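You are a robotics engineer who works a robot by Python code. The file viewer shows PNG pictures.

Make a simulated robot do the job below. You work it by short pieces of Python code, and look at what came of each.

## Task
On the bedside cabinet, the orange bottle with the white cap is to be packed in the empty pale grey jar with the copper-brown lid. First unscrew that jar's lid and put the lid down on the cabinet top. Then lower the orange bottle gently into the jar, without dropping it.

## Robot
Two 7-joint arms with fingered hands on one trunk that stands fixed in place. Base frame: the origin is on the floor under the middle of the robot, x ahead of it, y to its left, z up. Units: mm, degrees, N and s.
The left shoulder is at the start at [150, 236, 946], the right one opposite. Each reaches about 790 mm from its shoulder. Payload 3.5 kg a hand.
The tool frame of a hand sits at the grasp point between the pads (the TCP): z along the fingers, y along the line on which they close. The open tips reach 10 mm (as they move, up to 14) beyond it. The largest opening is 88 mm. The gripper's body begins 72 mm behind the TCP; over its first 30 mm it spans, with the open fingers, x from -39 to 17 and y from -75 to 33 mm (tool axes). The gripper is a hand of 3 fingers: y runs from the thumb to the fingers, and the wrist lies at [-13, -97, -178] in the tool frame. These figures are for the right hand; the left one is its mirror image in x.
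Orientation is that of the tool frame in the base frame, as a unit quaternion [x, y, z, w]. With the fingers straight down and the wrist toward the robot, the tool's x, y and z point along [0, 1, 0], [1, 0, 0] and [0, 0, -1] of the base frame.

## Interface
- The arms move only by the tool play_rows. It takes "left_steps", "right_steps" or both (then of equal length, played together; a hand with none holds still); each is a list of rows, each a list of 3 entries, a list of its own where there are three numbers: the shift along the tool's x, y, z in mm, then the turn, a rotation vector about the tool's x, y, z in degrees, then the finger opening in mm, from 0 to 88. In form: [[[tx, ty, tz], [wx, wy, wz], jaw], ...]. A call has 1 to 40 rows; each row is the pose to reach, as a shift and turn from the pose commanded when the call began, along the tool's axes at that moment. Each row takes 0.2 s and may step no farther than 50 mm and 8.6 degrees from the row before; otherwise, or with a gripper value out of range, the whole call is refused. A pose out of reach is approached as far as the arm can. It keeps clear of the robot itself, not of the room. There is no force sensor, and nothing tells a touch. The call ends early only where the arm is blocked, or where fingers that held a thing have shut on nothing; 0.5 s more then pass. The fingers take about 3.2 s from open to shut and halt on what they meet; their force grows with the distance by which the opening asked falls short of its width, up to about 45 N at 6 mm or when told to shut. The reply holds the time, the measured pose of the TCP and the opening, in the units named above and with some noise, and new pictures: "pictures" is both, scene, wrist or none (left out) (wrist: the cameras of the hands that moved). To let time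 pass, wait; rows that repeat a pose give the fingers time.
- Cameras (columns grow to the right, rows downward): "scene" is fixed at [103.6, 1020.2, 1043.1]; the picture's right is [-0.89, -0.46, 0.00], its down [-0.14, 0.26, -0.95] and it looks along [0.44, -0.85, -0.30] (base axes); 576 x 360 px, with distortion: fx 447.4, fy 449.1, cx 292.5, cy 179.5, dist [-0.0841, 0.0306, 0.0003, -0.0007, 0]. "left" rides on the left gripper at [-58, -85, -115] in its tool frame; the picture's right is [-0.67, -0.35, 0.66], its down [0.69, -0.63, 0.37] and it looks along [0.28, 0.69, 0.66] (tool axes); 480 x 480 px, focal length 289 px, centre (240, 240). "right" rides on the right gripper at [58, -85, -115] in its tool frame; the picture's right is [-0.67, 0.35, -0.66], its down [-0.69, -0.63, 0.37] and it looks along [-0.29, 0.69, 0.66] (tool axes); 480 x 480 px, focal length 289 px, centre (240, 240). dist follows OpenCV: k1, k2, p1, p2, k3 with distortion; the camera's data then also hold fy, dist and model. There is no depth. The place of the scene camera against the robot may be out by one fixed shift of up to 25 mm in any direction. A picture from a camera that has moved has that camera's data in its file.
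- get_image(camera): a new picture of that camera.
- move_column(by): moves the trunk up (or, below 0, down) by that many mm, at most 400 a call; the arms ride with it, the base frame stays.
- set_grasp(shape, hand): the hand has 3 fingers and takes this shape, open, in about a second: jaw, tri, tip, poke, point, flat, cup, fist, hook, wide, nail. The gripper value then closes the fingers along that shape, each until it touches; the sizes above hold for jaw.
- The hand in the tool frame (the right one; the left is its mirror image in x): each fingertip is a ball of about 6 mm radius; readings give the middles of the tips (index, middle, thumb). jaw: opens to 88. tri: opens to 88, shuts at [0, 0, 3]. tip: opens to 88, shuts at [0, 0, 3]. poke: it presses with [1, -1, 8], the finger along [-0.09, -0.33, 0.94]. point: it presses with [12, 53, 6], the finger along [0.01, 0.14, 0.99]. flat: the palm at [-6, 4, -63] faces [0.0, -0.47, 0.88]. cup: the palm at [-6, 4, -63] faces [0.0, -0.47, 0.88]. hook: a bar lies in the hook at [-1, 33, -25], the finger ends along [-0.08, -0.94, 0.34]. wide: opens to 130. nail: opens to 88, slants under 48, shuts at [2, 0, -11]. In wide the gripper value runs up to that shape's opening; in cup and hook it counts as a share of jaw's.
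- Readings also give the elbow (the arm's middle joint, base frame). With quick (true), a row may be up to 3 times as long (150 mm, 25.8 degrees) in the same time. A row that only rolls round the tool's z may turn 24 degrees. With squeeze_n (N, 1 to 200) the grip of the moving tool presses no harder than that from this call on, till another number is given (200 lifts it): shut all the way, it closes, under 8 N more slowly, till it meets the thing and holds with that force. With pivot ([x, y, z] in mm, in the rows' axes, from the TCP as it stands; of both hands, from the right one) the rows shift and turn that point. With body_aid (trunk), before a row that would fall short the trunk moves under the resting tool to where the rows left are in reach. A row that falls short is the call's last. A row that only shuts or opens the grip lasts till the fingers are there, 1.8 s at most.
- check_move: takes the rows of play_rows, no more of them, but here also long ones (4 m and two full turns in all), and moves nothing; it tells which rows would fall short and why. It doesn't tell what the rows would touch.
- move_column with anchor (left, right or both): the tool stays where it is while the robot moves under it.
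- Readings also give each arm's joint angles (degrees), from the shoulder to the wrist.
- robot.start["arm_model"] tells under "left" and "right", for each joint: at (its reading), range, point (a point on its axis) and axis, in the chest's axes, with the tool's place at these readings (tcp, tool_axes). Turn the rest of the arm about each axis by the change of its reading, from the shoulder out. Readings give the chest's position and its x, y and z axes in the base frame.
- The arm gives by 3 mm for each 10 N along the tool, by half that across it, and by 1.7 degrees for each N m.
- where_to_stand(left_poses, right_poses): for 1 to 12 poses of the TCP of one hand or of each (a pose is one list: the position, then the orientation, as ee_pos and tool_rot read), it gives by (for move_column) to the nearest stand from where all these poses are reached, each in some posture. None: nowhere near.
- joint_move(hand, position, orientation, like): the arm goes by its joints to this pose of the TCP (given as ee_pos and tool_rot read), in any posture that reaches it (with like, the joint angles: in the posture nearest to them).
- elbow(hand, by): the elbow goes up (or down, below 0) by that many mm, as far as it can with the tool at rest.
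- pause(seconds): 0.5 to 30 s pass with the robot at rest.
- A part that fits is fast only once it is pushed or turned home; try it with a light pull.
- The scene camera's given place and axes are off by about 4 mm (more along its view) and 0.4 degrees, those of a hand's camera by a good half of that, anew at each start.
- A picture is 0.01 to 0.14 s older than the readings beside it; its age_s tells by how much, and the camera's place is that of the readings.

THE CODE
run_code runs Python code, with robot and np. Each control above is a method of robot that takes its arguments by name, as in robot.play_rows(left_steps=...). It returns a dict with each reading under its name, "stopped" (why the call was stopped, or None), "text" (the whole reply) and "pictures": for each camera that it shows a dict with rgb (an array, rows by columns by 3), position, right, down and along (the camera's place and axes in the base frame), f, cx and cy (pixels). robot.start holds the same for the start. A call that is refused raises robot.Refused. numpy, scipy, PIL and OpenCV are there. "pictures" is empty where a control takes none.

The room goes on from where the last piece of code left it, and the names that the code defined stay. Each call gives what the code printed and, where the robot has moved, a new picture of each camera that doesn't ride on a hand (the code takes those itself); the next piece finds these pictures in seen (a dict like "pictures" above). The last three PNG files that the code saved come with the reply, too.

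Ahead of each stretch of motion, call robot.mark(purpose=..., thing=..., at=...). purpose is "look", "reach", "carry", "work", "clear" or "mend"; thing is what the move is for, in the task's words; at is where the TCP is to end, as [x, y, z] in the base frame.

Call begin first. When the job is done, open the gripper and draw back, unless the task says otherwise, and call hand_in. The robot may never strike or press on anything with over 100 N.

Request:
begin()

```text
The code runs in /workdir/runs/start0.
clock: 0.0
left_ee_pos: [480.8, 289.6, 936.5]
left_tool_rot: [0.706, 0.708, 0.001, 0.001]
left_grip_width: 87.8
left_shape: jaw
left_fingertips: [[-4.5, 49.3, 1.6], [9.4, 50.0, 2.9], [0.4, -49.7, 1.1]]
left_joint angles: [73.9, 103.9, -14.8, 132.1, 123.2, -102.1, 89.1]
left_elbow: [221.5, 518.7, 1033.7]
right_ee_pos: [567.8, -94.2, 727.6]
right_tool_rot: [0.708, 0.707, 0.0, 0.0]
right_grip_width: 87.7
right_shape: jaw
right_fingertips: [[4.7, 48.2, 1.8], [-9.2, 49.8, 3.0], [0.2, -49.0, 0.2]]
right_joint angles: [64.3, 35.3, -32.0, 119.8, 155.4, 133.4, -172.4]
right_elbow: [369.1, -343.9, 766.6]
trunk travel left (down, up): [-57.0, 398.0]
chest position: [94.1, 9.5, 956.6]
chest axes: [[0.9145, -0.0038, -0.4047], [0.0, 1.0, -0.0093], [0.4047, 0.0085, 0.9144]]
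at 0 s; pictures: scene
```

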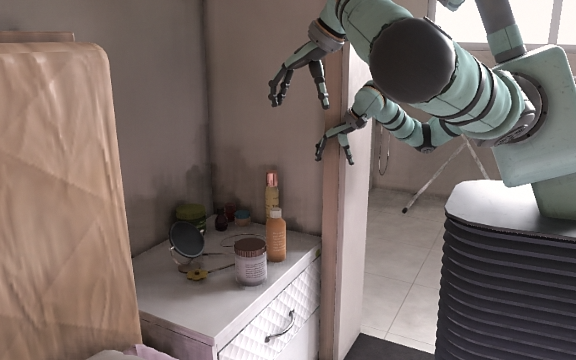

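```python
from PIL import Image
import cv2
print(robot.start.keys())
print(robot.start['arm_model'])
P={}
for c in ['scene','left','right']:
    r=robot.get_image(camera=c)
    p=r['pictures'][c]; P[c]=p
    print(c,{k:v for k,v in p.items() if k!='rgb'})
im=Image.fromarray(P['scene']['rgb']).crop((130,140,350,340)).resize((1100,1000),Image.LANCZOS); im.save('s.png')
for c in ['left','right']:
    Image.fromarray(P[c]['rgb']).resize((960,960),Image.LANCZOS).save(c+'.png')
```

```text
dict_keys(['stopped', 'text', 'clock', 'left_ee_pos', 'left_tool_rot', 'left_grip_width', 'left_shape', 'left_fingertips', 'left_joint angles', 'left_elbow', 'right_ee_pos', 'right_tool_rot', 'right_grip_width', 'right_shape', 'right_fingertips', 'right_joint angles', 'right_elbow', 'trunk travel left (down, up)', 'chest position', 'chest axes', 'pictures', 'arm_model'])
{'left': {'at': [73.91, 103.92, -14.77, 132.09, 123.19, -102.14, 89.11], 'range': [[-66.0, 170.0], [-23.0, 147.0], [-147.0, 147.0], [2.0, 144.0], [-164.0, 164.0], [-164.0, 164.0], [-172.0, 172.0]], 'point': [[36.6, 164.3, 0.5], [55.4, 227.4, 14.8], [60.0, 313.8, 40.9], [85.4, 507.4, 125.2], [127.9, 445.5, 184.8], [195.1, 281.6, 264.8], [243.3, 282.4, 238.4]], 'axis': [[0.0045, -0.9528, -0.3036], [0.2753, -0.2907, 0.9164], [-0.0504, -0.9562, -0.2882], [0.8581, 0.1062, -0.5024], [-0.3454, 0.8433, -0.4117], [-0.8549, -0.0103, -0.5187], [-0.8767, -0.0147, 0.4809]], 'slides': [False, False, False, False, False, False, False], 'tcp': [356.5, 272.2, 142.3], 'tool_axes': [[-0.0071, 0.9998, 0.0177], [0.9118, -0.0008, 0.4107], [0.4106, 0.019, -0.9116]]}, 'right': {'at': [64.28, 35.32, -32.02, 119.77, 155.39, 133.37, -172.39], 'range': [[-66.0, 170.0], [-23.0, 147.0], [-147.0, 147.0], [2.0, 144.0], [-164.0, 164.0], [-164.0, 164.0], [-172.0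, 172.0]], 'point': [[37.9, -181.7, -2.4], [56.0, -245.8, 7.9], [133.6, -283.1, -19.5], [329.4, -350.5, -68.3], [359.9, -278.1, -13.4], [363.5, -122.8, 103.5], [411.6, -122.1, 76.9]], 'axis': [[0.0027, -0.9578, 0.2874], [-0.4302, -0.2605, -0.8643], [0.8587, -0.4134, -0.3029], [-0.0079, -0.6016, 0.7988], [0.0184, 0.7986, 0.6016], [0.376, 0.866, -0.3296], [0.8747, 0.0134, -0.4845]], 'slides': [False, False, False, False, False, False, False], 'tcp': [524.3, -107.2, -19.3], 'tool_axes': [[-0.0069, 0.9999, 0.0152], [0.9135, 0.0001, 0.4069], [0.4069, 0.0167, -0.9133]]}}
scene {'position': array([ 103.6, 1020.2, 1043.1]), 'right': array([-0.8877, -0.4605,  0.    ]), 'down': array([-0.1366,  0.2633, -0.955 ]), 'along': array([ 0.4398, -0.8477, -0.2966]), 'f': 447.4, 'cx': 292.5, 'cy': 179.5, 'fy': 449.1, 'dist': array([-0.0841,  0.0306,  0.0003, -0.0007,  0.    ]), 'model': 'radial', 'age_s': 0.022}
left {'position': array([ 396. ,  232.2, 1051.1]), 'right': array([-0.3472, -0.6701, -0.6561]), 'down': array([-0.6281,  0.6856, -0.3679]), 'along': array([ 0.6963,  0.2844, -0.659 ]), 'f': 289.2, 'cx': 240.0, 'cy': 240.0, 'age_s': 0.023}
right {'position': array([483.3, -35.9, 841.7]), 'right': array([ 0.3479, -0.6678,  0.658 ]), 'down': array([-0.6309, -0.6859, -0.3625]), 'along': array([ 0.6935, -0.289 , -0.66  ]), 'f': 289.2, 'cx': 240.0, 'cy': 240.0, 'age_s': 0.021}
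at 0 s; pictures: s.png, left.png, right.png
```

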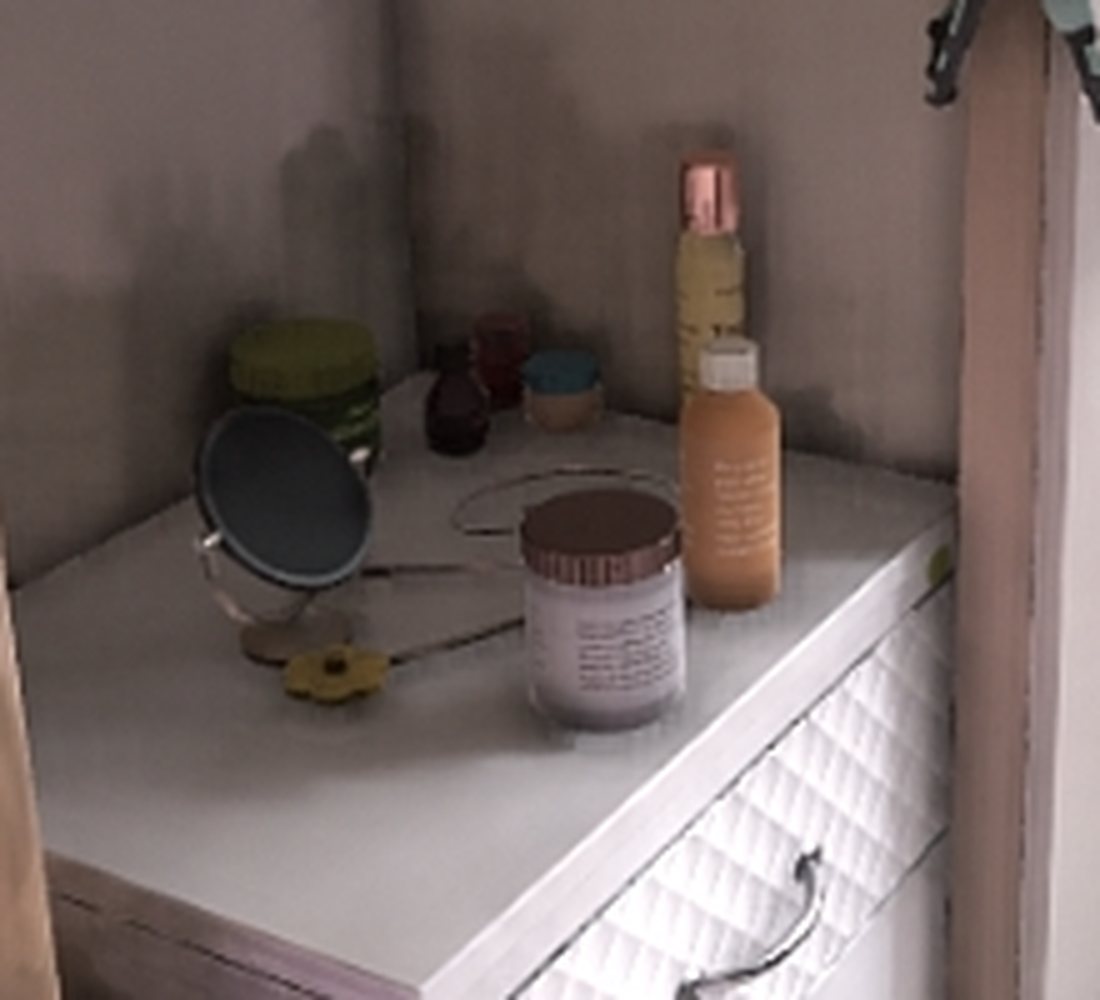

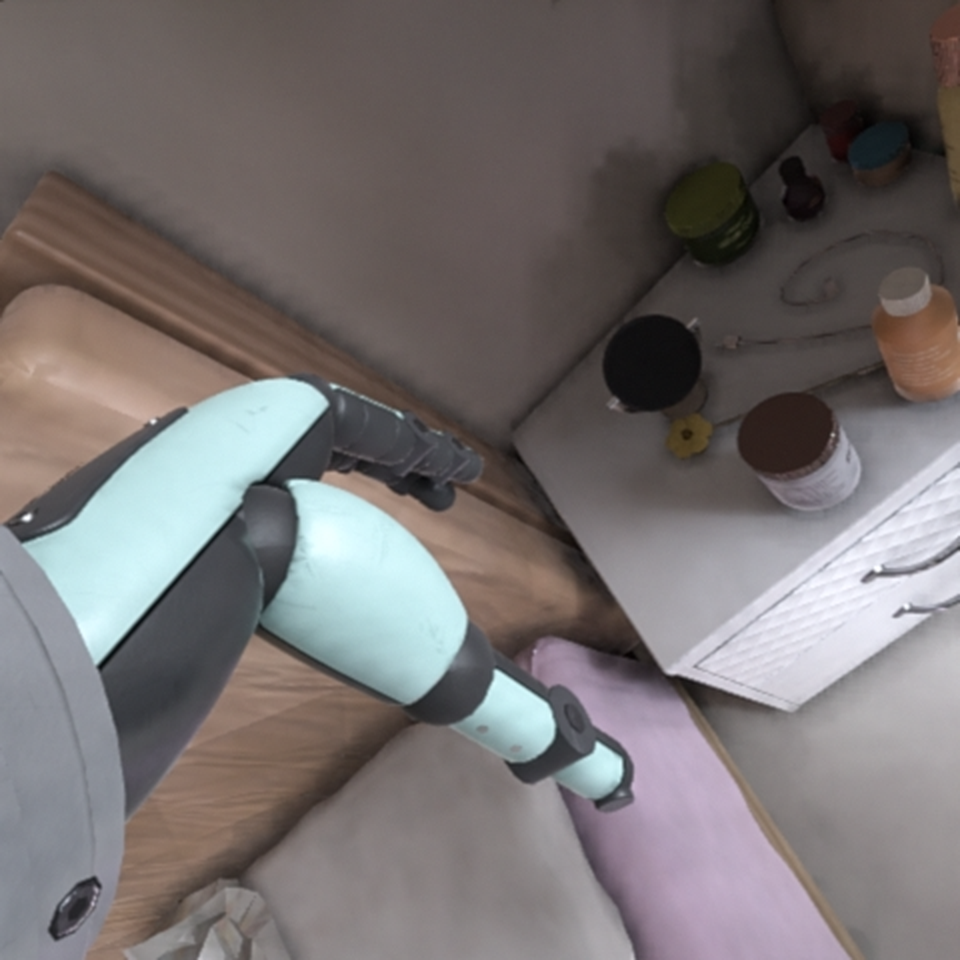

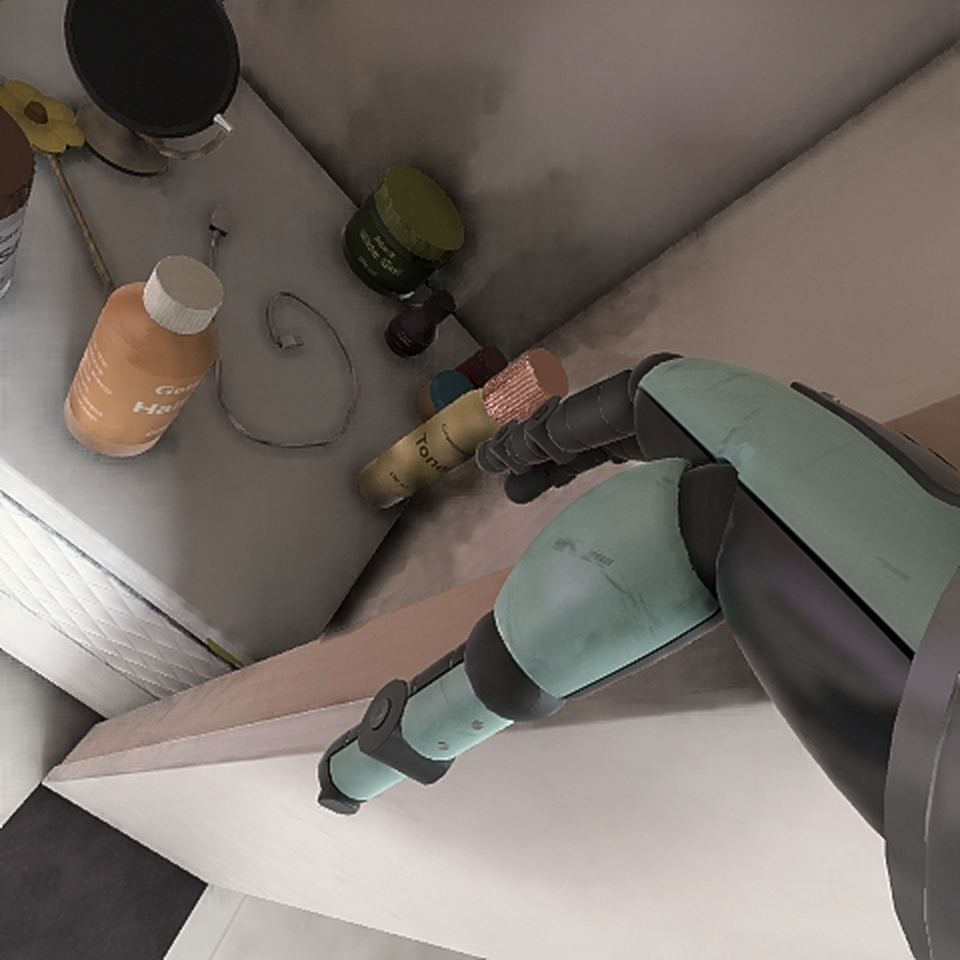

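```python
from scipy.spatial.transform import Rotation as Ro, Slerp
from scipy.optimize import least_squares
np.set_printoptions(precision=1,suppress=True,linewidth=160)
def ray(p,u,v):
    if 'dist' in p:
        K=np.array([[p['f'],0,p['cx']],[0,p['fy'],p['cy']],[0,0,1]])
        x,y=cv2.undistortPoints(np.array([[[u,v]]],float),K,np.array(p['dist']))[0,0]
    else: x,y=(u-p['cx'])/p['f'],(v-p['cy'])/p['f']
    d=p['along']+x*p['right']+y*p['down']
    return np.array(p['position']),d/np.linalg.norm(d)
def proj(p,X):
    X=np.atleast_2d(X)-p['position']
    z=X@p['along'];x=X@p['right']/z;y=X@p['down']/z
    if 'dist' in p:
        k1,k2,p1,p2,k3=p['dist'];r2=x*x+y*y;s=1+k1*r2+k2*r2*r2+k3*r2**3
        x,y=x*s+2*p1*x*y+p2*(r2+2*x*x),y*s+p1*(r2+2*y*y)+2*p2*x*y
    return np.c_[p['cx']+p['f']*x,p['cy']+p.get('fy',p['f'])*y]
def tri(obs):
    A=np.zeros((3,3));b=np.zeros(3)
    for p,u,v in obs:
        o,d=ray(p,u,v);M=np.eye(3)-np.outer(d,d);A+=M;b+=M@o
    X=np.linalg.solve(A,b)
    return X,[ (proj(p,X)[0]-[u,v]).round(1) for p,u,v in obs]
def onz(p,u,v,z):
    o,d=ray(p,u,v);return o+d*(z-o[2])/d[2]
S=lambda u,v:(P['scene'],130+u/5-.5,140+v/5-.5)
L=lambda u,v:(P['left'],u/2-.5,v/2-.5)
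R=lambda u,v:(P['right'],u/2-.5,v/2-.5)
print('cap',tri([S(729,346),L(904,285),R(190,282)]))
print('cap LR',tri([L(904,285),R(190,282)]))
print('lid',tri([S(601,520),L(787,432)]))
print('flower',tri([S(336,662),L(689,435),R(36,110)]))
print('flower LR',tri([L(689,435),R(36,110)]))
print('green',tri([S(304,341),L(704,199),R(428,207)]))
print('toner top',tri([S(709,157),R(547,372)]))
print('corner FL',tri([S(425,985),L(668,673)]))
print('plug',tri([L(727,343),R(220,218)]))
print('plug2',tri([L(829,289),R(288,341)]))
def crop(p,box,s,name,pts=None):
    im=Image.fromarray(p['rgb']).crop(box).resize(((box[2]-box[0])*s,(box[3]-box[1])*s),Image.BICUBIC)
    a=np.array(im)
    if pts is not None:
        for u,v in proj(p,pts):
            cv2.circle(a,(int(round((u+.5-box[0])*s)),int(round((v+.5-box[1])*s))),1,(0,255,0),-1)
    Image.fromarray(a).save(name)
crop(P['left'],(320,110,480,270),6,'l.png')
crop(P['scene'],(220,195,310,295),10,'s.png')
crop(P['right'],(0,30,160,250),5,'r.png')
```

```text
cap (array([673.7,  39.5, 612.4]), [array([-2.9, -1.3]), array([ 5.3, -0.2]), array([-3.7,  1.4])])
cap LR (array([682.5,  40.6, 607.4]), [array([0.1, 0.1]), array([ 0.2, -0.1])])
lid (array([673.2, 166.5, 562.1]), [array([-2.2, -1.1]), array([3.5, 1.6])])
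flower (array([803.4, 222.6, 477.4]), [array([-2.2, -1.5]), array([1.9, 0.4]), array([-2. ,  1.1])])
flower LR (array([809.1, 224.8, 475.5]), [array([0. , 0.1]), array([ 0.1, -0. ])])
green (array([985.7,  17.8, 551.8]), [array([-1.3, -0.8]), array([ 2.1, -1.2]), array([-2.1, -0.2])])
toner top (array([ 767.3, -115.1,  665.6]), [array([-0.5, -1. ]), array([-2.2,  2. ])])
corner FL (array([611.8, 404.2, 463.5]), [array([-2.7, -1.3]), array([2.8, 1.9])])
plug (array([877.9, 119. , 463.2]), [array([0.2, 0.3]), array([ 0.5, -0.2])])
plug2 (array([837.7,  12.3, 458.5]), [array([0.2, 0.4]), array([ 0.4, -0.2])])
at 0 s; pictures: l.png, s.png, r.png
```

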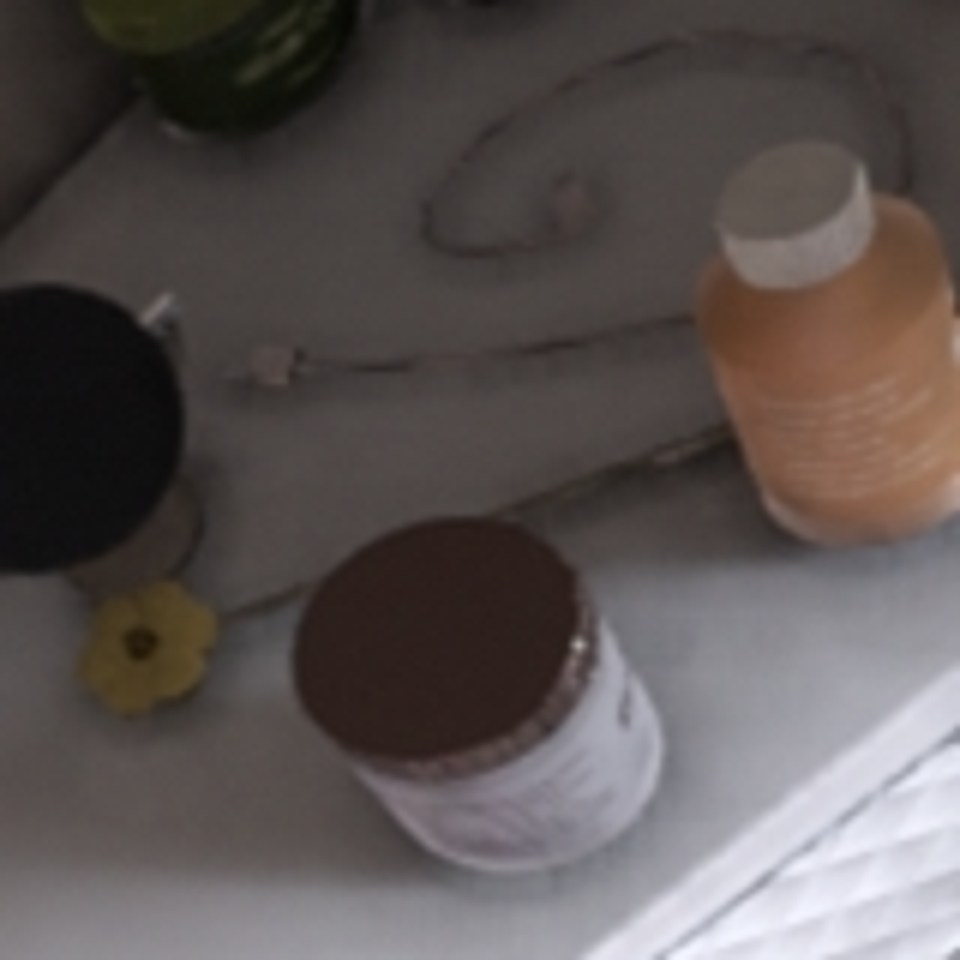

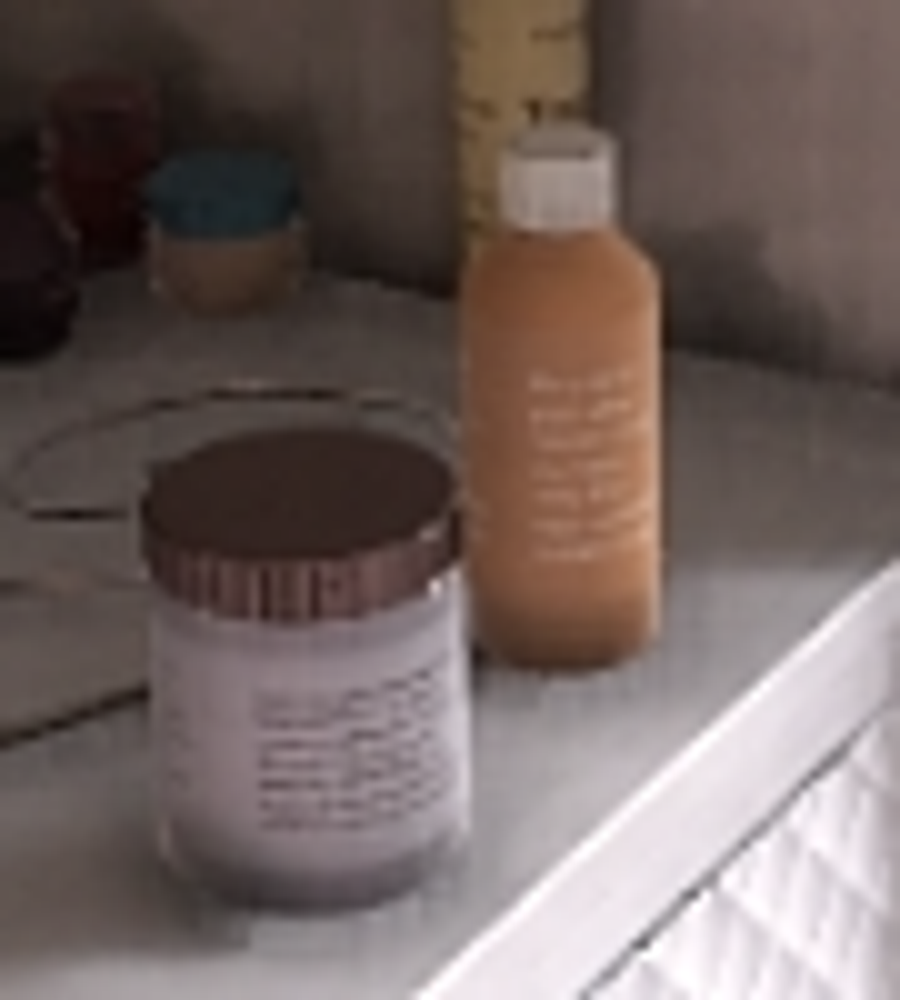

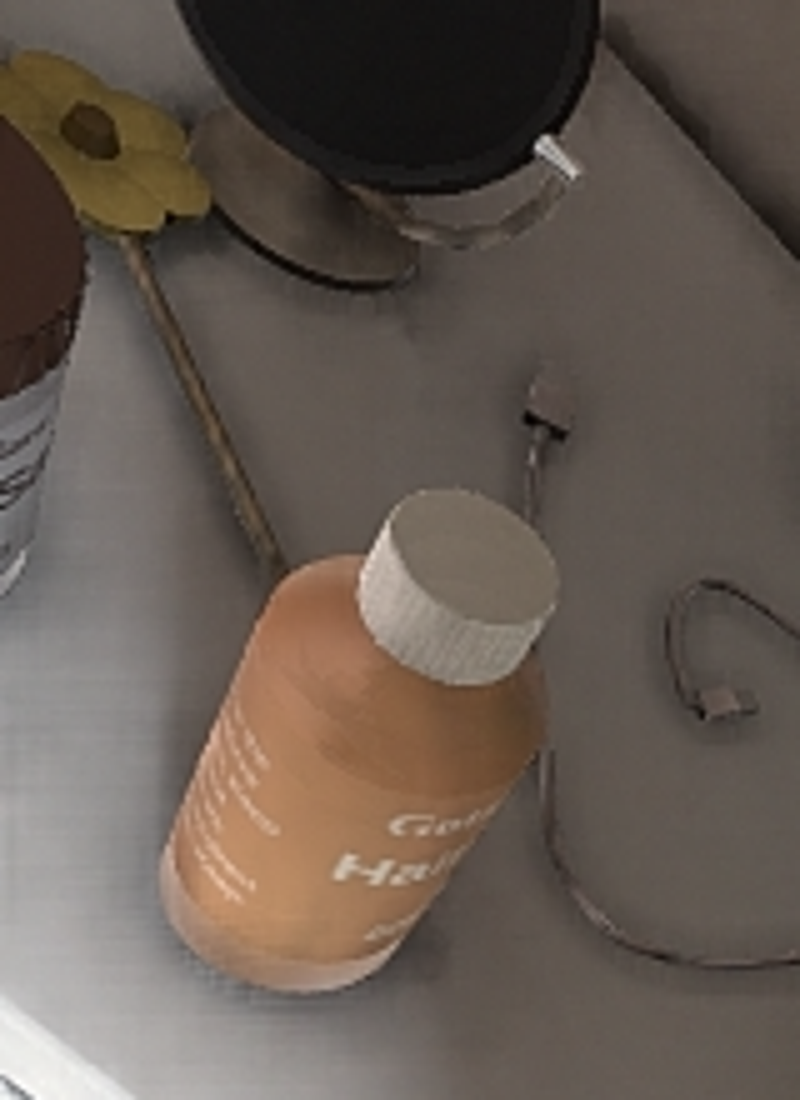

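```python
pairs=[(tri([L(904,285),R(190,282)])[0],S(729,346)),(tri([L(689,435),R(36,110)])[0],S(336,662)),(tri([L(704,199),R(428,207)])[0],S(304,341))]
def sc(sh): 
    p=dict(P['scene']);p['position']=np.array([103.6,1020.2,1043.1])+sh;return p
f=lambda sh:np.r_[np.concatenate([proj(sc(sh),X)[0]-s[1:] for X,s in pairs]),sh*0.03]
o=least_squares(f,np.zeros(3));print(o.x,o.fun,[X for X,s in pairs]);SH=o.x
P['scene']=sc(SH)
print('lid',tri([S(601,520),L(787,432)]))
print('corner FL',tri([S(425,985),L(668,673)]))
def circ(x,y,z,r,n=90):
    t=np.linspace(0,2*np.pi,n,endpoint=False);return np.c_[x+r*np.cos(t),y+r*np.sin(t),np.full(n,z)]
Lc=lambda u,v:(320+u/6-.5,110+v/6-.5)
Sc=lambda u,v:(220+u/10-.5,195+v/10-.5)
Rc=lambda u,v:(u/5-.5,30+v/5-.5)
def cres(p,uvs,x,y,z,r):
    return [np.hypot(*(onz(p,u,v,z)[:2]-[x,y]))-r for u,v in uvs]
lidL=[Lc(*q) for q in [(294,650),(325,585),(385,535),(460,516),(530,532),(575,580),(578,630),(545,690),(480,742),(400,762),(335,738),(302,695)]]
lidS=[Sc(*q) for q in [(143,505),(200,450),(310,428),(410,447),(457,490),(410,540),(300,561),(190,548)]]
lidR=[Rc(*q) for q in [(0,117),(45,160),(78,220),(85,270),(65,315),(5,348)]]
o=least_squares(lambda q:cres(P['left'],lidL,*q)+cres(P['scene'],lidS,*q)+cres(P['right'],lidR,*q),[680,168,558,38]);print('lid',o.x,o.fun)
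lid=o.x
capL=[Lc(*q) for q in [(718,210),(750,163),(810,141),(856,163),(845,205),(790,236),(740,236)]]
capR=[Rc(*q) for q in [(390,530),(410,497),(455,489),(520,515),(557,575),(540,615),(490,625),(425,595)]]
o=least_squares(lambda q:cres(P['left'],capL,*q)+cres(P['right'],capR,*q),[680,40,607,15]);print('cap',o.x,o.fun)
cap=o.x
ZT=457
pts=np.vstack([circ(*lid),circ(lid[0],lid[1],lid[2]-16,lid[3]),circ(lid[0],lid[1],ZT,lid[3]),circ(*cap),circ(cap[0],cap[1],cap[2]-19,cap[3]),circ(cap[0],cap[1],ZT,27),circ(cap[0],cap[1],568,27)])
crop(P['left'],(320,110,480,270),6,'l.png',pts)
crop(P['scene'],(220,195,310,295),10,'s.png',pts)
crop(P['right'],(0,30,160,250),5,'r.png',pts)
for n,q in [('front L',L(668,673)),('front',L(960,447)),('back L',L(512,432)),('backR',L(815,123)),('R front',R(0,462)),('R front2',R(245,665)),('R wall',R(325,632)),('R wall2',R(408,505)),('stem end',R(110,288)),('mirrorbase',R(120,140)),('toner',R(385,485))]:
    print(n,onz(*q,ZT))
print('door floor', onz(*R(45,778),0), onz(*R(105,720),0), onz(*R(208,885),0))
```

```text
[21.7 -6.1 -6.4] [-0.1 -0.1  0.5 -0.3 -0.5  0.4  0.7 -0.2 -0.2] [array([682.5,  40.6, 607.4]), array([809.1, 224.8, 475.5]), array([999.6,  17.4, 544.6])]
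lid (array([683.1, 167.5, 557.9]), [array([0.2, 0.1]), array([-0.4, -0.2])])
corner FL (array([618.6, 407. , 464.5]), [array([0.3, 0.2]), array([-0.3, -0.2])])
lid [684.1 168.9 557.5  38.3] [ 1.1  0.2  1.1  1.1  0.6  0.2 -0.8 -2.2 -0.9  1.5  1.   0.5 -0.1 -1.   0.6 -0.5  1.   0.6 -1.1 -0.2 -1.7 -1.  -1.1 -0.5  0.5  1.4]
cap [683.8  40.2 606.9  14.6] [ 0.7  0.4  0.6 -0.5 -1.3 -1.6 -0.4  1.   0.2 -0.3 -0.2 -0.8 -0.4  0.9  1.6]
front L [620.6 408.9 457. ]
front [620.3  75.8 457. ]
back L [1050.9  402.8  457. ]
backR [1044.7 -154.2  457. ]
R front [620.1  57.1 457. ]
R front2 [ 612.6 -122.4  457. ]
R wall [ 662.8 -154.7  457. ]
R wall2 [ 799.7 -154.2  457. ]
stem end [755.8 111.5 457. ]
mirrorbase [864.1 203.  457. ]
toner [ 798.  -127.1  457. ]
door floor [ 550.6 -122.3    0. ] [ 623.8 -130.     0. ] [ 544.3 -347.4    0. ]
at 0 s; pictures: l.png, s.png, r.png
```

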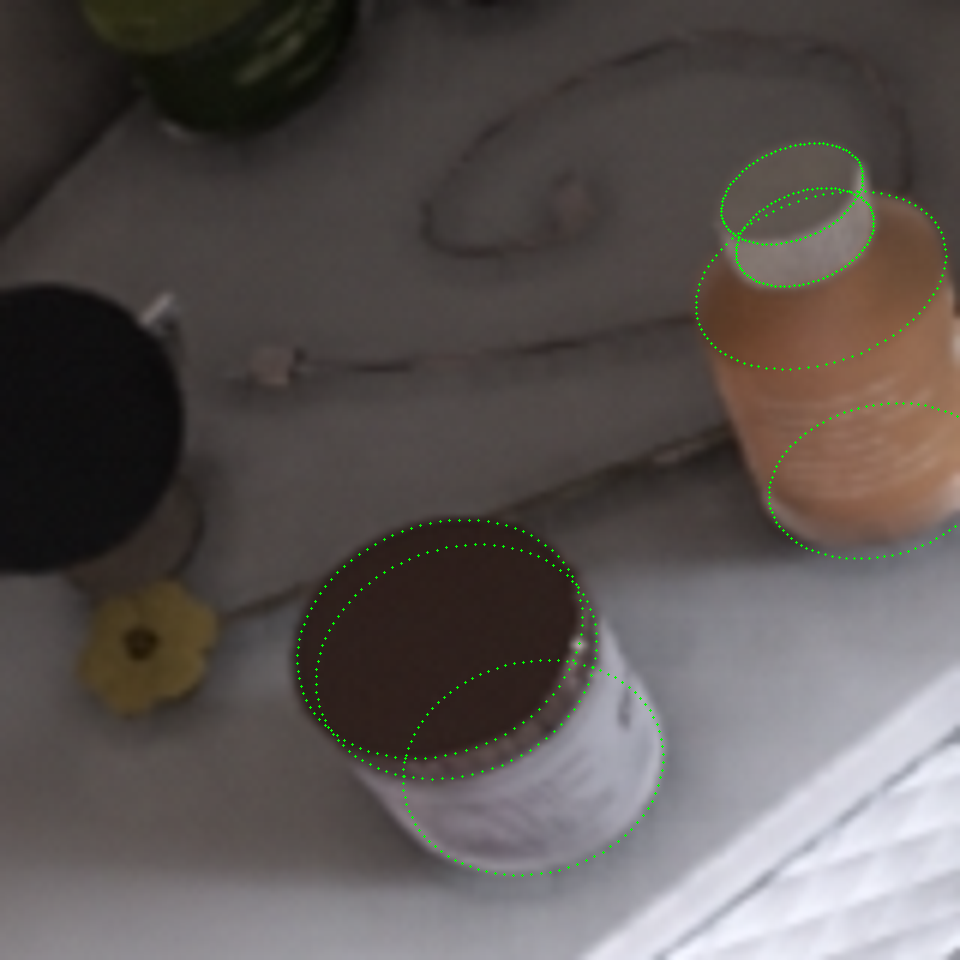

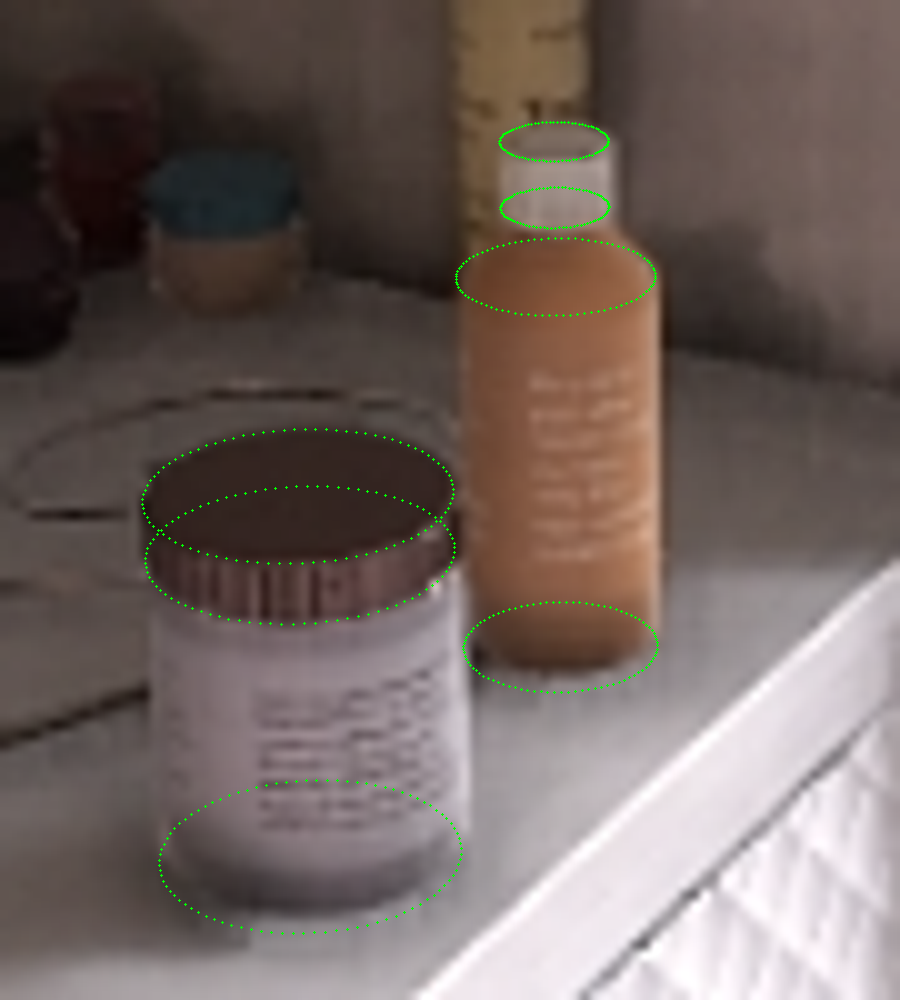

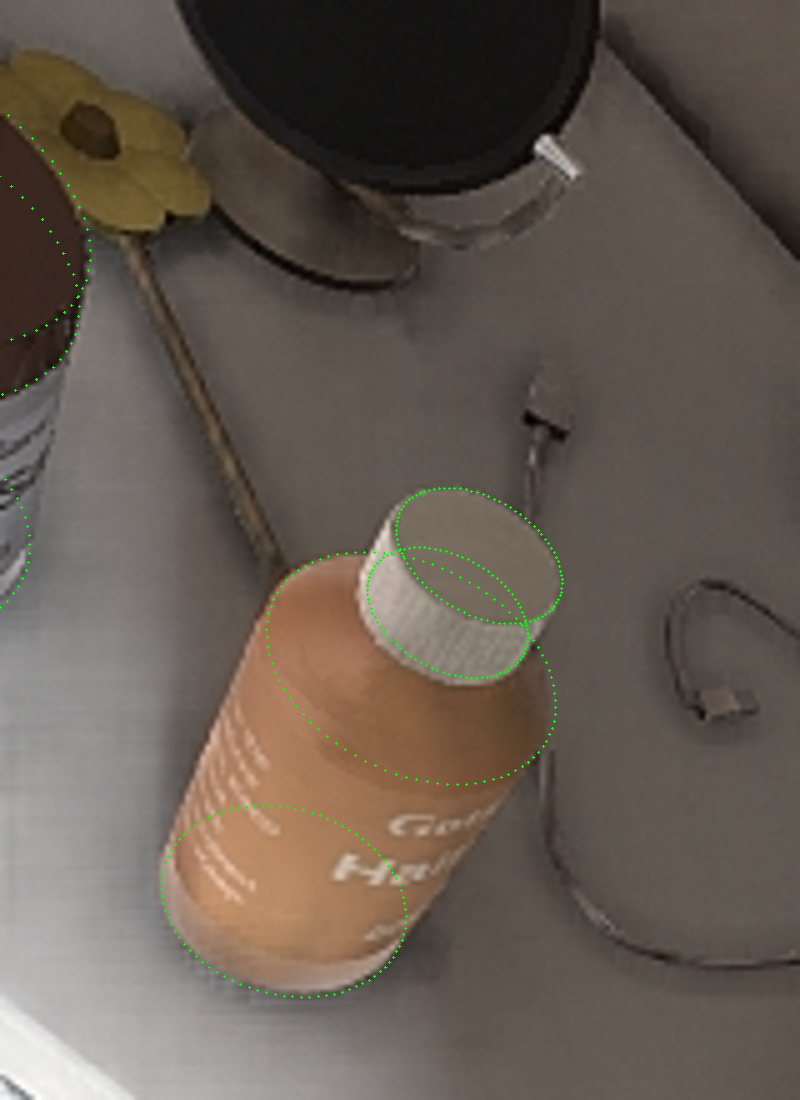

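```python
R0=Ro.from_matrix(np.array([[0,1,0],[1,0,0],[0,0,-1]]).T)
def Rz(a): return Ro.from_euler('z',a,degrees=True)
def top(yaw): return Rz(yaw)*R0
def side(hand,yaw,pitch):
    z=np.array([np.cos(np.radians(pitch)),0,-np.sin(np.radians(pitch))])
    y=np.array([0,-1.,0]) if hand=='right' else np.array([0,1.,0])
    return Rz(yaw)*Ro.from_matrix(np.array([np.cross(y,z),y,z]).T)
def pose(p,r): return [float(v) for v in p]+[float(v) for v in r.as_quat()]
def wts(hand,poses):
    try:
        r=robot.where_to_stand(**{hand+'_poses':poses}); return r
    except robot.Refused as e: return {'text':str(e)}
r=wts('right',[pose([683,168,550],top(30))]);print(r)
import time
t=time.time()
for h in ['right','left']:
    for yaw in range(-120,181,30):
        print(h,'top',yaw,wts(h,[pose([683,168,550],top(yaw))])['text'][:100].replace('\n',' '))
print(time.time()-t)
```

```text
{'stopped': None, 'text': 'by: None', 'by': None, 'pictures': {}}
right top -120 by: None
right top -90 by: None
right top -60 by: None
right top -30 by: None
right top 0 by: None
right top 30 by: None
right top 60 by: None
right top 90 by: None
right top 120 by: None
right top 150 by: None
right top 180 by: None
left top -120 by: None
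left top -90 by: None
left top -60 by: 0.0
left top -30 by: 0.0
left top 0 by: 0.0
left top 30 by: 0.0
left top 60 by: 0.0
left top 90 by: None
left top 120 by: None
left top 150 by: None
left top 180 by: None
2.7401859760284424
at 0 s; pictures: scene
```

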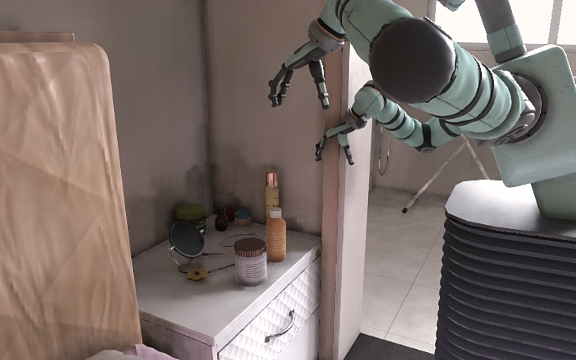

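```python
def by(h,p,r): return wts(h,[pose(p,r)]).get('by')
for h,yaws in [('right',range(0,91,15)),('left',range(-105,16,15))]:
    print(h,list(yaws))
    for pitch in [0,15,30,45,60]:
        print(pitch,[by(h,[683,168,505],side(h,y,pitch)) for y in yaws])
for p in [[683,168,550],[660,140,550],[650,120,550],[683,40,597],[683,168,600],[683,168,700]]:
    print(p,[by('right',p,top(y)) for y in range(-30,121,15)])
print([by('left',[683,40,597],top(y)) for y in range(-90,91,15)])
```

```text
right [0, 15, 30, 45, 60, 75, 90]
0 [None, None, None, None, None, None, None]
15 [None, None, None, None, None, None, None]
30 [None, None, None, None, None, None, None]
45 [None, None, None, None, None, None, None]
60 [None, None, None, None, None, None, None]
left [-105, -90, -75, -60, -45, -30, -15, 0, 15]
0 [None, None, None, None, None, None, None, None, None]
15 [None, None, None, 0.0, 0.0, 0.0, 0.0, None, None]
30 [None, None, 0.0, 0.0, 0.0, 0.0, 0.0, 0.0, None]
45 [None, 0.0, 0.0, 0.0, 0.0, 0.0, 0.0, 0.0, None]
60 [0.0, 0.0, 0.0, 0.0, 0.0, 0.0, 0.0, 0.0, None]
[683, 168, 550] [None, None, None, None, None, None, None, None, None, None, None]
[660, 140, 550] [None, None, None, None, None, None, None, None, None, None, None]
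[650, 120, 550] [None, None, None, None, None, None, None, None, None, None, None]
[683, 40, 597] [None, 0.0, 0.0, 0.0, 0.0, 0.0, 0.0, None, None, None, None]
[683, 168, 600] [None, None, None, None, None, None, None, None, None, None, None]
[683, 168, 700] [None, None, None, None, None, None, None, None, None, None, None]
[None, 0.0, 0.0, 0.0, 0.0, 0.0, 0.0, 0.0, 0.0, 0.0, None, None, None]
at 0 s; pictures: scene
```

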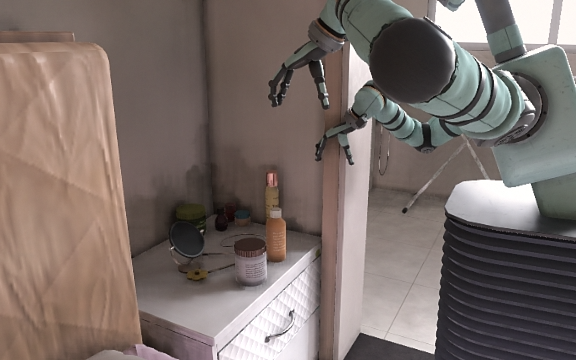

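```python
AM=robot.start['arm_model']
st=dict(robot.start)
def chest(s=None):
    s=s or st
    return np.array(s['chest position']),np.array(s['chest axes']).T
def fk(h,q,ch=None):
    m=AM[h];cp,cR=ch or chest()
    Rr=np.eye(3);t=np.zeros(3);pts=[]
    for i in range(7):
        a=np.array(m['axis'][i]);a/=np.linalg.norm(a);p=np.array(m['point'][i])
        pts.append(cp+cR@(Rr@p+t))
        Ri=cv2.Rodrigues(a*np.radians(q[i]-m['at'][i]))[0]
        t=t+Rr@(p-Ri@p);Rr=Rr@Ri
    return cp+cR@(Rr@np.array(m['tcp'])+t),cR@Rr@np.array(m['tool_axes']).T,np.array(pts)
for h in ['left','right']:
    print(fk(h,st[h+'_joint angles']))
def cur(h): return np.array(st[h+'_ee_pos']),Ro.from_quat(st[h+'_tool_rot'])
def rel(p0,r0,p,r,j): return [[float(v) for v in r0.inv().apply(np.array(p,float)-p0)],[float(v) for v in (r0.inv()*r).as_rotvec(degrees=True)],float(j)]
def chk(h,poses):
    p0,r0=cur(h)
    try: return robot.check_move(**{h+'_steps':[rel(p0,r0,p,r,88) for p,r in poses]})['text']
    except robot.Refused as e: return 'REF '+str(e)
print(chk('right',[([683,168,550],top(35))]))
print(chk('right',[([683,168,505],side('right',65,35))]))
print(chk('right',[([683,168,505],side('right',50,35))]))
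print(chk('right',[([675,-55,470],top(0))]))
print([(z,by('right',[450,-200,z],top(0))) for z in range(340,100,-20)])
```

```text
(array([477.6, 281.4, 939.6]), array([[ 0.,  1.,  0.],
       [ 1., -0.,  0.],
       [ 0.,  0., -1.]]), array([[ 127.8,  173.7,  940.7],
       [ 150.8,  236.8,  945.6],
       [ 165.5,  323.4,  966.8],
       [ 223. ,  517.6, 1031.7],
       [ 286. ,  456.1, 1069.5],
       [ 379.8,  292.6, 1116.9],
       [ 413.1,  292.9, 1073.3]]))
(array([565.7, -99.6, 728. ]), array([[-0.,  1.,  0.],
       [ 1.,  0.,  0.],
       [ 0.,  0., -1.]]), array([[ 127.8, -172.4,  940.8],
       [ 148.5, -236.4,  943.5],
       [ 208.4, -274.2,  887.3],
       [ 367.8, -342.7,  764.1],
       [ 417.8, -270. ,  801.4],
       [ 468.3, -113.7,  905.5],
       [ 501.5, -113.4,  861.7]]))
right hand would fall short: row 1 (row 1: joint 5, 7 at its end (1 is at the shoulder); short by 155.0 mm and 17.0 degrees; the last pose is in reach with the trunk moved by -50.0 mm; with body_aid the robot looks for a place from which the rows are in reach)
right fingertips at the last pose, as now bent (base frame): [[720.0, 200.0, 548.0], [728.0, 189.0, 547.0], [641.0, 139.0, 549.0]]
right hand would fall short: row 1 (row 1: the arm is stretched; short by 10.0 mm and 2.0 degrees; the last pose is in reach with the trunk moved by -50.0 mm; with body_aid the robot looks for a place from which the rows are in reach)
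right fingertips at the last pose, as now bent (base frame): [[729.0, 151.0, 508.0], [727.0, 144.0, 496.0], [637.0, 189.0, 505.0]]
right hand would fall short: row 1 (row 1: the arm is stretched; short by 20.0 mm and 4.0 degrees; the last pose is in reach with the trunk moved by -50.0 mm; with body_aid the robot looks for a place from which the rows are in reach)
right fingertips at the last pose, as now bent (base frame): [[723.0, 139.0, 508.0], [719.0, 133.0, 496.0], [645.0, 200.0, 505.0]]
every row is in reach
right fingertips at the last pose, as now bent (base frame): [[724.0, -50.0, 468.0], [725.0, -64.0, 467.0], [625.0, -56.0, 469.0]]
[(340, 0.0), (320, 0.0), (300, 0.0), (280, 0.0), (260, 0.0), (240, None), (220, None), (200, None), (180, None), (160, None), (140, None), (120, None)]
at 0 s; pictures: scene
```

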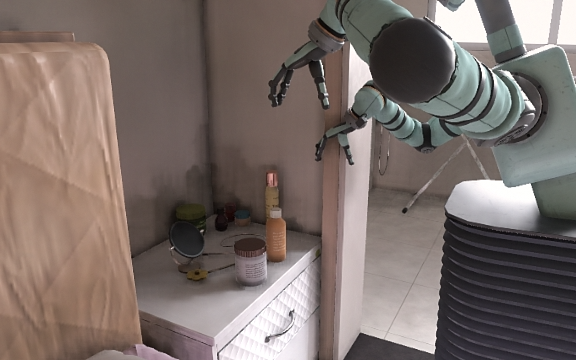

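```python
import re
def code(t):
    if 'every row' in t: return 'OK  '
    m=re.search(r'trunk moved by (-?[\d.]+)',t)
    if m: return m.group(1)[:4]
    if 'posture' in t: return 'post'
    return '--  '
yaws=list(range(20,81,10));print(yaws)
for pitch in [0,10,15,20,25,30,40]:
    print(pitch,[code(chk('right',[([683,168,500],side('right',y,pitch))])) for y in yaws])
print(chk('right',[([683,168,500],side('right',20,0))]))
# door frame edges (vertical lines): bearings from two cameras
def vline(obsA,obsB):
    (o1,d1),(o2,d2)=ray(*obsA),ray(*obsB)
    t=np.linalg.solve(np.c_[d1[:2],-d2[:2]],(o2-o1)[:2]);return (o1+t[0]*d1)[:2]
for u in [322,337,342,347]:
    print(u,vline(R(45,778),(P['scene'],u,220)),vline(R(330,715),(P['scene'],u,220)),vline(R(400,605),(P['scene'],u,220)))
crop(P['scene'],(250,0,576,360),3,'s.png')
def ik(h,p,r,q0,ch=None,elb=None):
    rg=np.array(AM[h]['range'])
    off=np.array(robot.start[h+'_ee_pos'])-fk(h,robot.start[h+'_joint angles'],chest(robot.start))[0]
    def f(q):
        t,Rm,pts=fk(h,q,ch)
        e=np.r_[t+off-p,3*Ro.from_matrix(Rm@r.as_matrix().T).as_rotvec(degrees=True),0.02*(q-q0)]
        return e
    o=least_squares(f,np.clip(q0,rg[:,0]+.1,rg[:,1]-.1),bounds=(rg[:,0],rg[:,1]))
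    return o.x,np.linalg.norm(o.fun[:6]),fk(h,o.x,ch)[2][3]
cp,cR=chest()
chG=(cp+[20,0,-57],Ro.from_euler('y',4,degrees=True).as_matrix()@cR)
rng=np.random.default_rng(0)
for k in range(12):
    rg=np.array(AM['right']['range']);q0=rng.uniform(rg[:,0],rg[:,1]) if k else np.array(st['right_joint angles'])
    print(ik('right',np.array([683,168,500]),side('right',50,22),q0,chG))
```

```text
[20, 30, 40, 50, 60, 70, 80]
0 ['post', 'post', 'post', 'post', '-50.', '-50.', 'post']
10 ['post', 'post', 'post', '-50.', '-50.', '-50.', '-50.']
15 ['post', 'post', '-50.', '-50.', '-50.', '-50.', '-50.']
20 ['post', 'post', '-50.', '-50.', '-50.', '-50.', '-50.']
25 ['post', 'post', '-50.', '-50.', '-50.', '-50.', '-50.']
30 ['post', 'post', 'post', '-50.', '-50.', '-50.', '-50.']
40 ['post', 'post', '-50.', '-50.', '-50.', '-50.', '-50.']
right hand would fall short: row 1 (row 1: the arm is stretched; short by 79.0 mm and 24.0 degrees; no clear posture reaches the last pose from here; with body_aid the robot looks for a place from which the rows are in reach)
right fingertips at the last pose, as now bent (base frame): [[701.0, 122.0, 505.0], [702.0, 122.0, 491.0], [666.0, 215.0, 500.0]]
322 [ 697.3 -310.8] [ 669.3 -245.8] [ 617.6 -126.2]
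337 [ 585.9 -167.7] [ 574.8 -139.2] [552.7 -82.6]
342 [ 554.6 -127.5] [ 547.4 -108.2] [532.7 -69.1]
347 [525.7 -90.4] [521.7 -79.2] [513.3 -56. ]
(array([ 71.7,  -5.5, -56.9,  40.9, 116.7,  53.8, -18.8]), np.float64(0.10130726572158032), array([ 349.8, -124. ,  668.7]))
(array([  92.4,   -2.8, -108.2,   41.1,  155.2,   66.3,    2.3]), np.float64(0.02229728400660647), array([ 399.4, -110. ,  731.2]))
(array([  63.9,  -23. ,   -1.8,   33.3, -104.3,  -31.7, -172. ]), np.float64(8.019503074722834), array([300.8, -72.4, 666.3]))
(array([  83.1,  -22.7,   29.1,    2. , -140.2,  -44.3, -143.9]), np.float64(15.295412453262232), array([359. , -61.6, 724.1]))
(array([-66. , 147. ,  73.9, 113.7,  28. , -29.2, 172. ]), np.float64(314.1873315707212), array([ 376.6, -416.7,  930.9]))
(array([  63.9,  -23. ,   -1.9,   33.3, -104.2,  -31.8, -172. ]), np.float64(8.019082709373567), array([300.8, -72.3, 666.4]))
(array([  70.4,   -6.5,  -53.1,   40.7,  -38.6,  -52.2, -172. ]), np.float64(0.12339057351265456), array([ 344.7, -121.8,  665.7]))
(array([  63.9,  -23. ,   -1.9,   33.3, -104.2,  -31.8, -172. ]), np.float64(8.01900773515323), array([300.8, -72.3, 666.4]))
(array([  63.9,  -23. ,   -1.9,   33.3, -104.2,  -31.8, -172. ]), np.float64(8.01896338229117), array([300.8, -72.3, 666.4]))
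(array([  80. ,   -2.1,  -78.3,   41.1,  -14.9,  -61.1, -158.5]), np.float64(0.014178041128099296), array([ 376. , -126.9,  691.6]))
(array([ 61.1, -20.4, -10.8,  40.2,  79.9,  32.8, -23.3]), np.float64(0.10562660612746765), array([295.7, -83.4, 655.5]))
(array([  63.9,  -23. ,   -1.9,   33.3, -104.1,  -31.8, -172. ]), np.float64(8.019024639995457), array([300.8, -72.3, 666.4]))
at 0 s; pictures: scene, s.png
```

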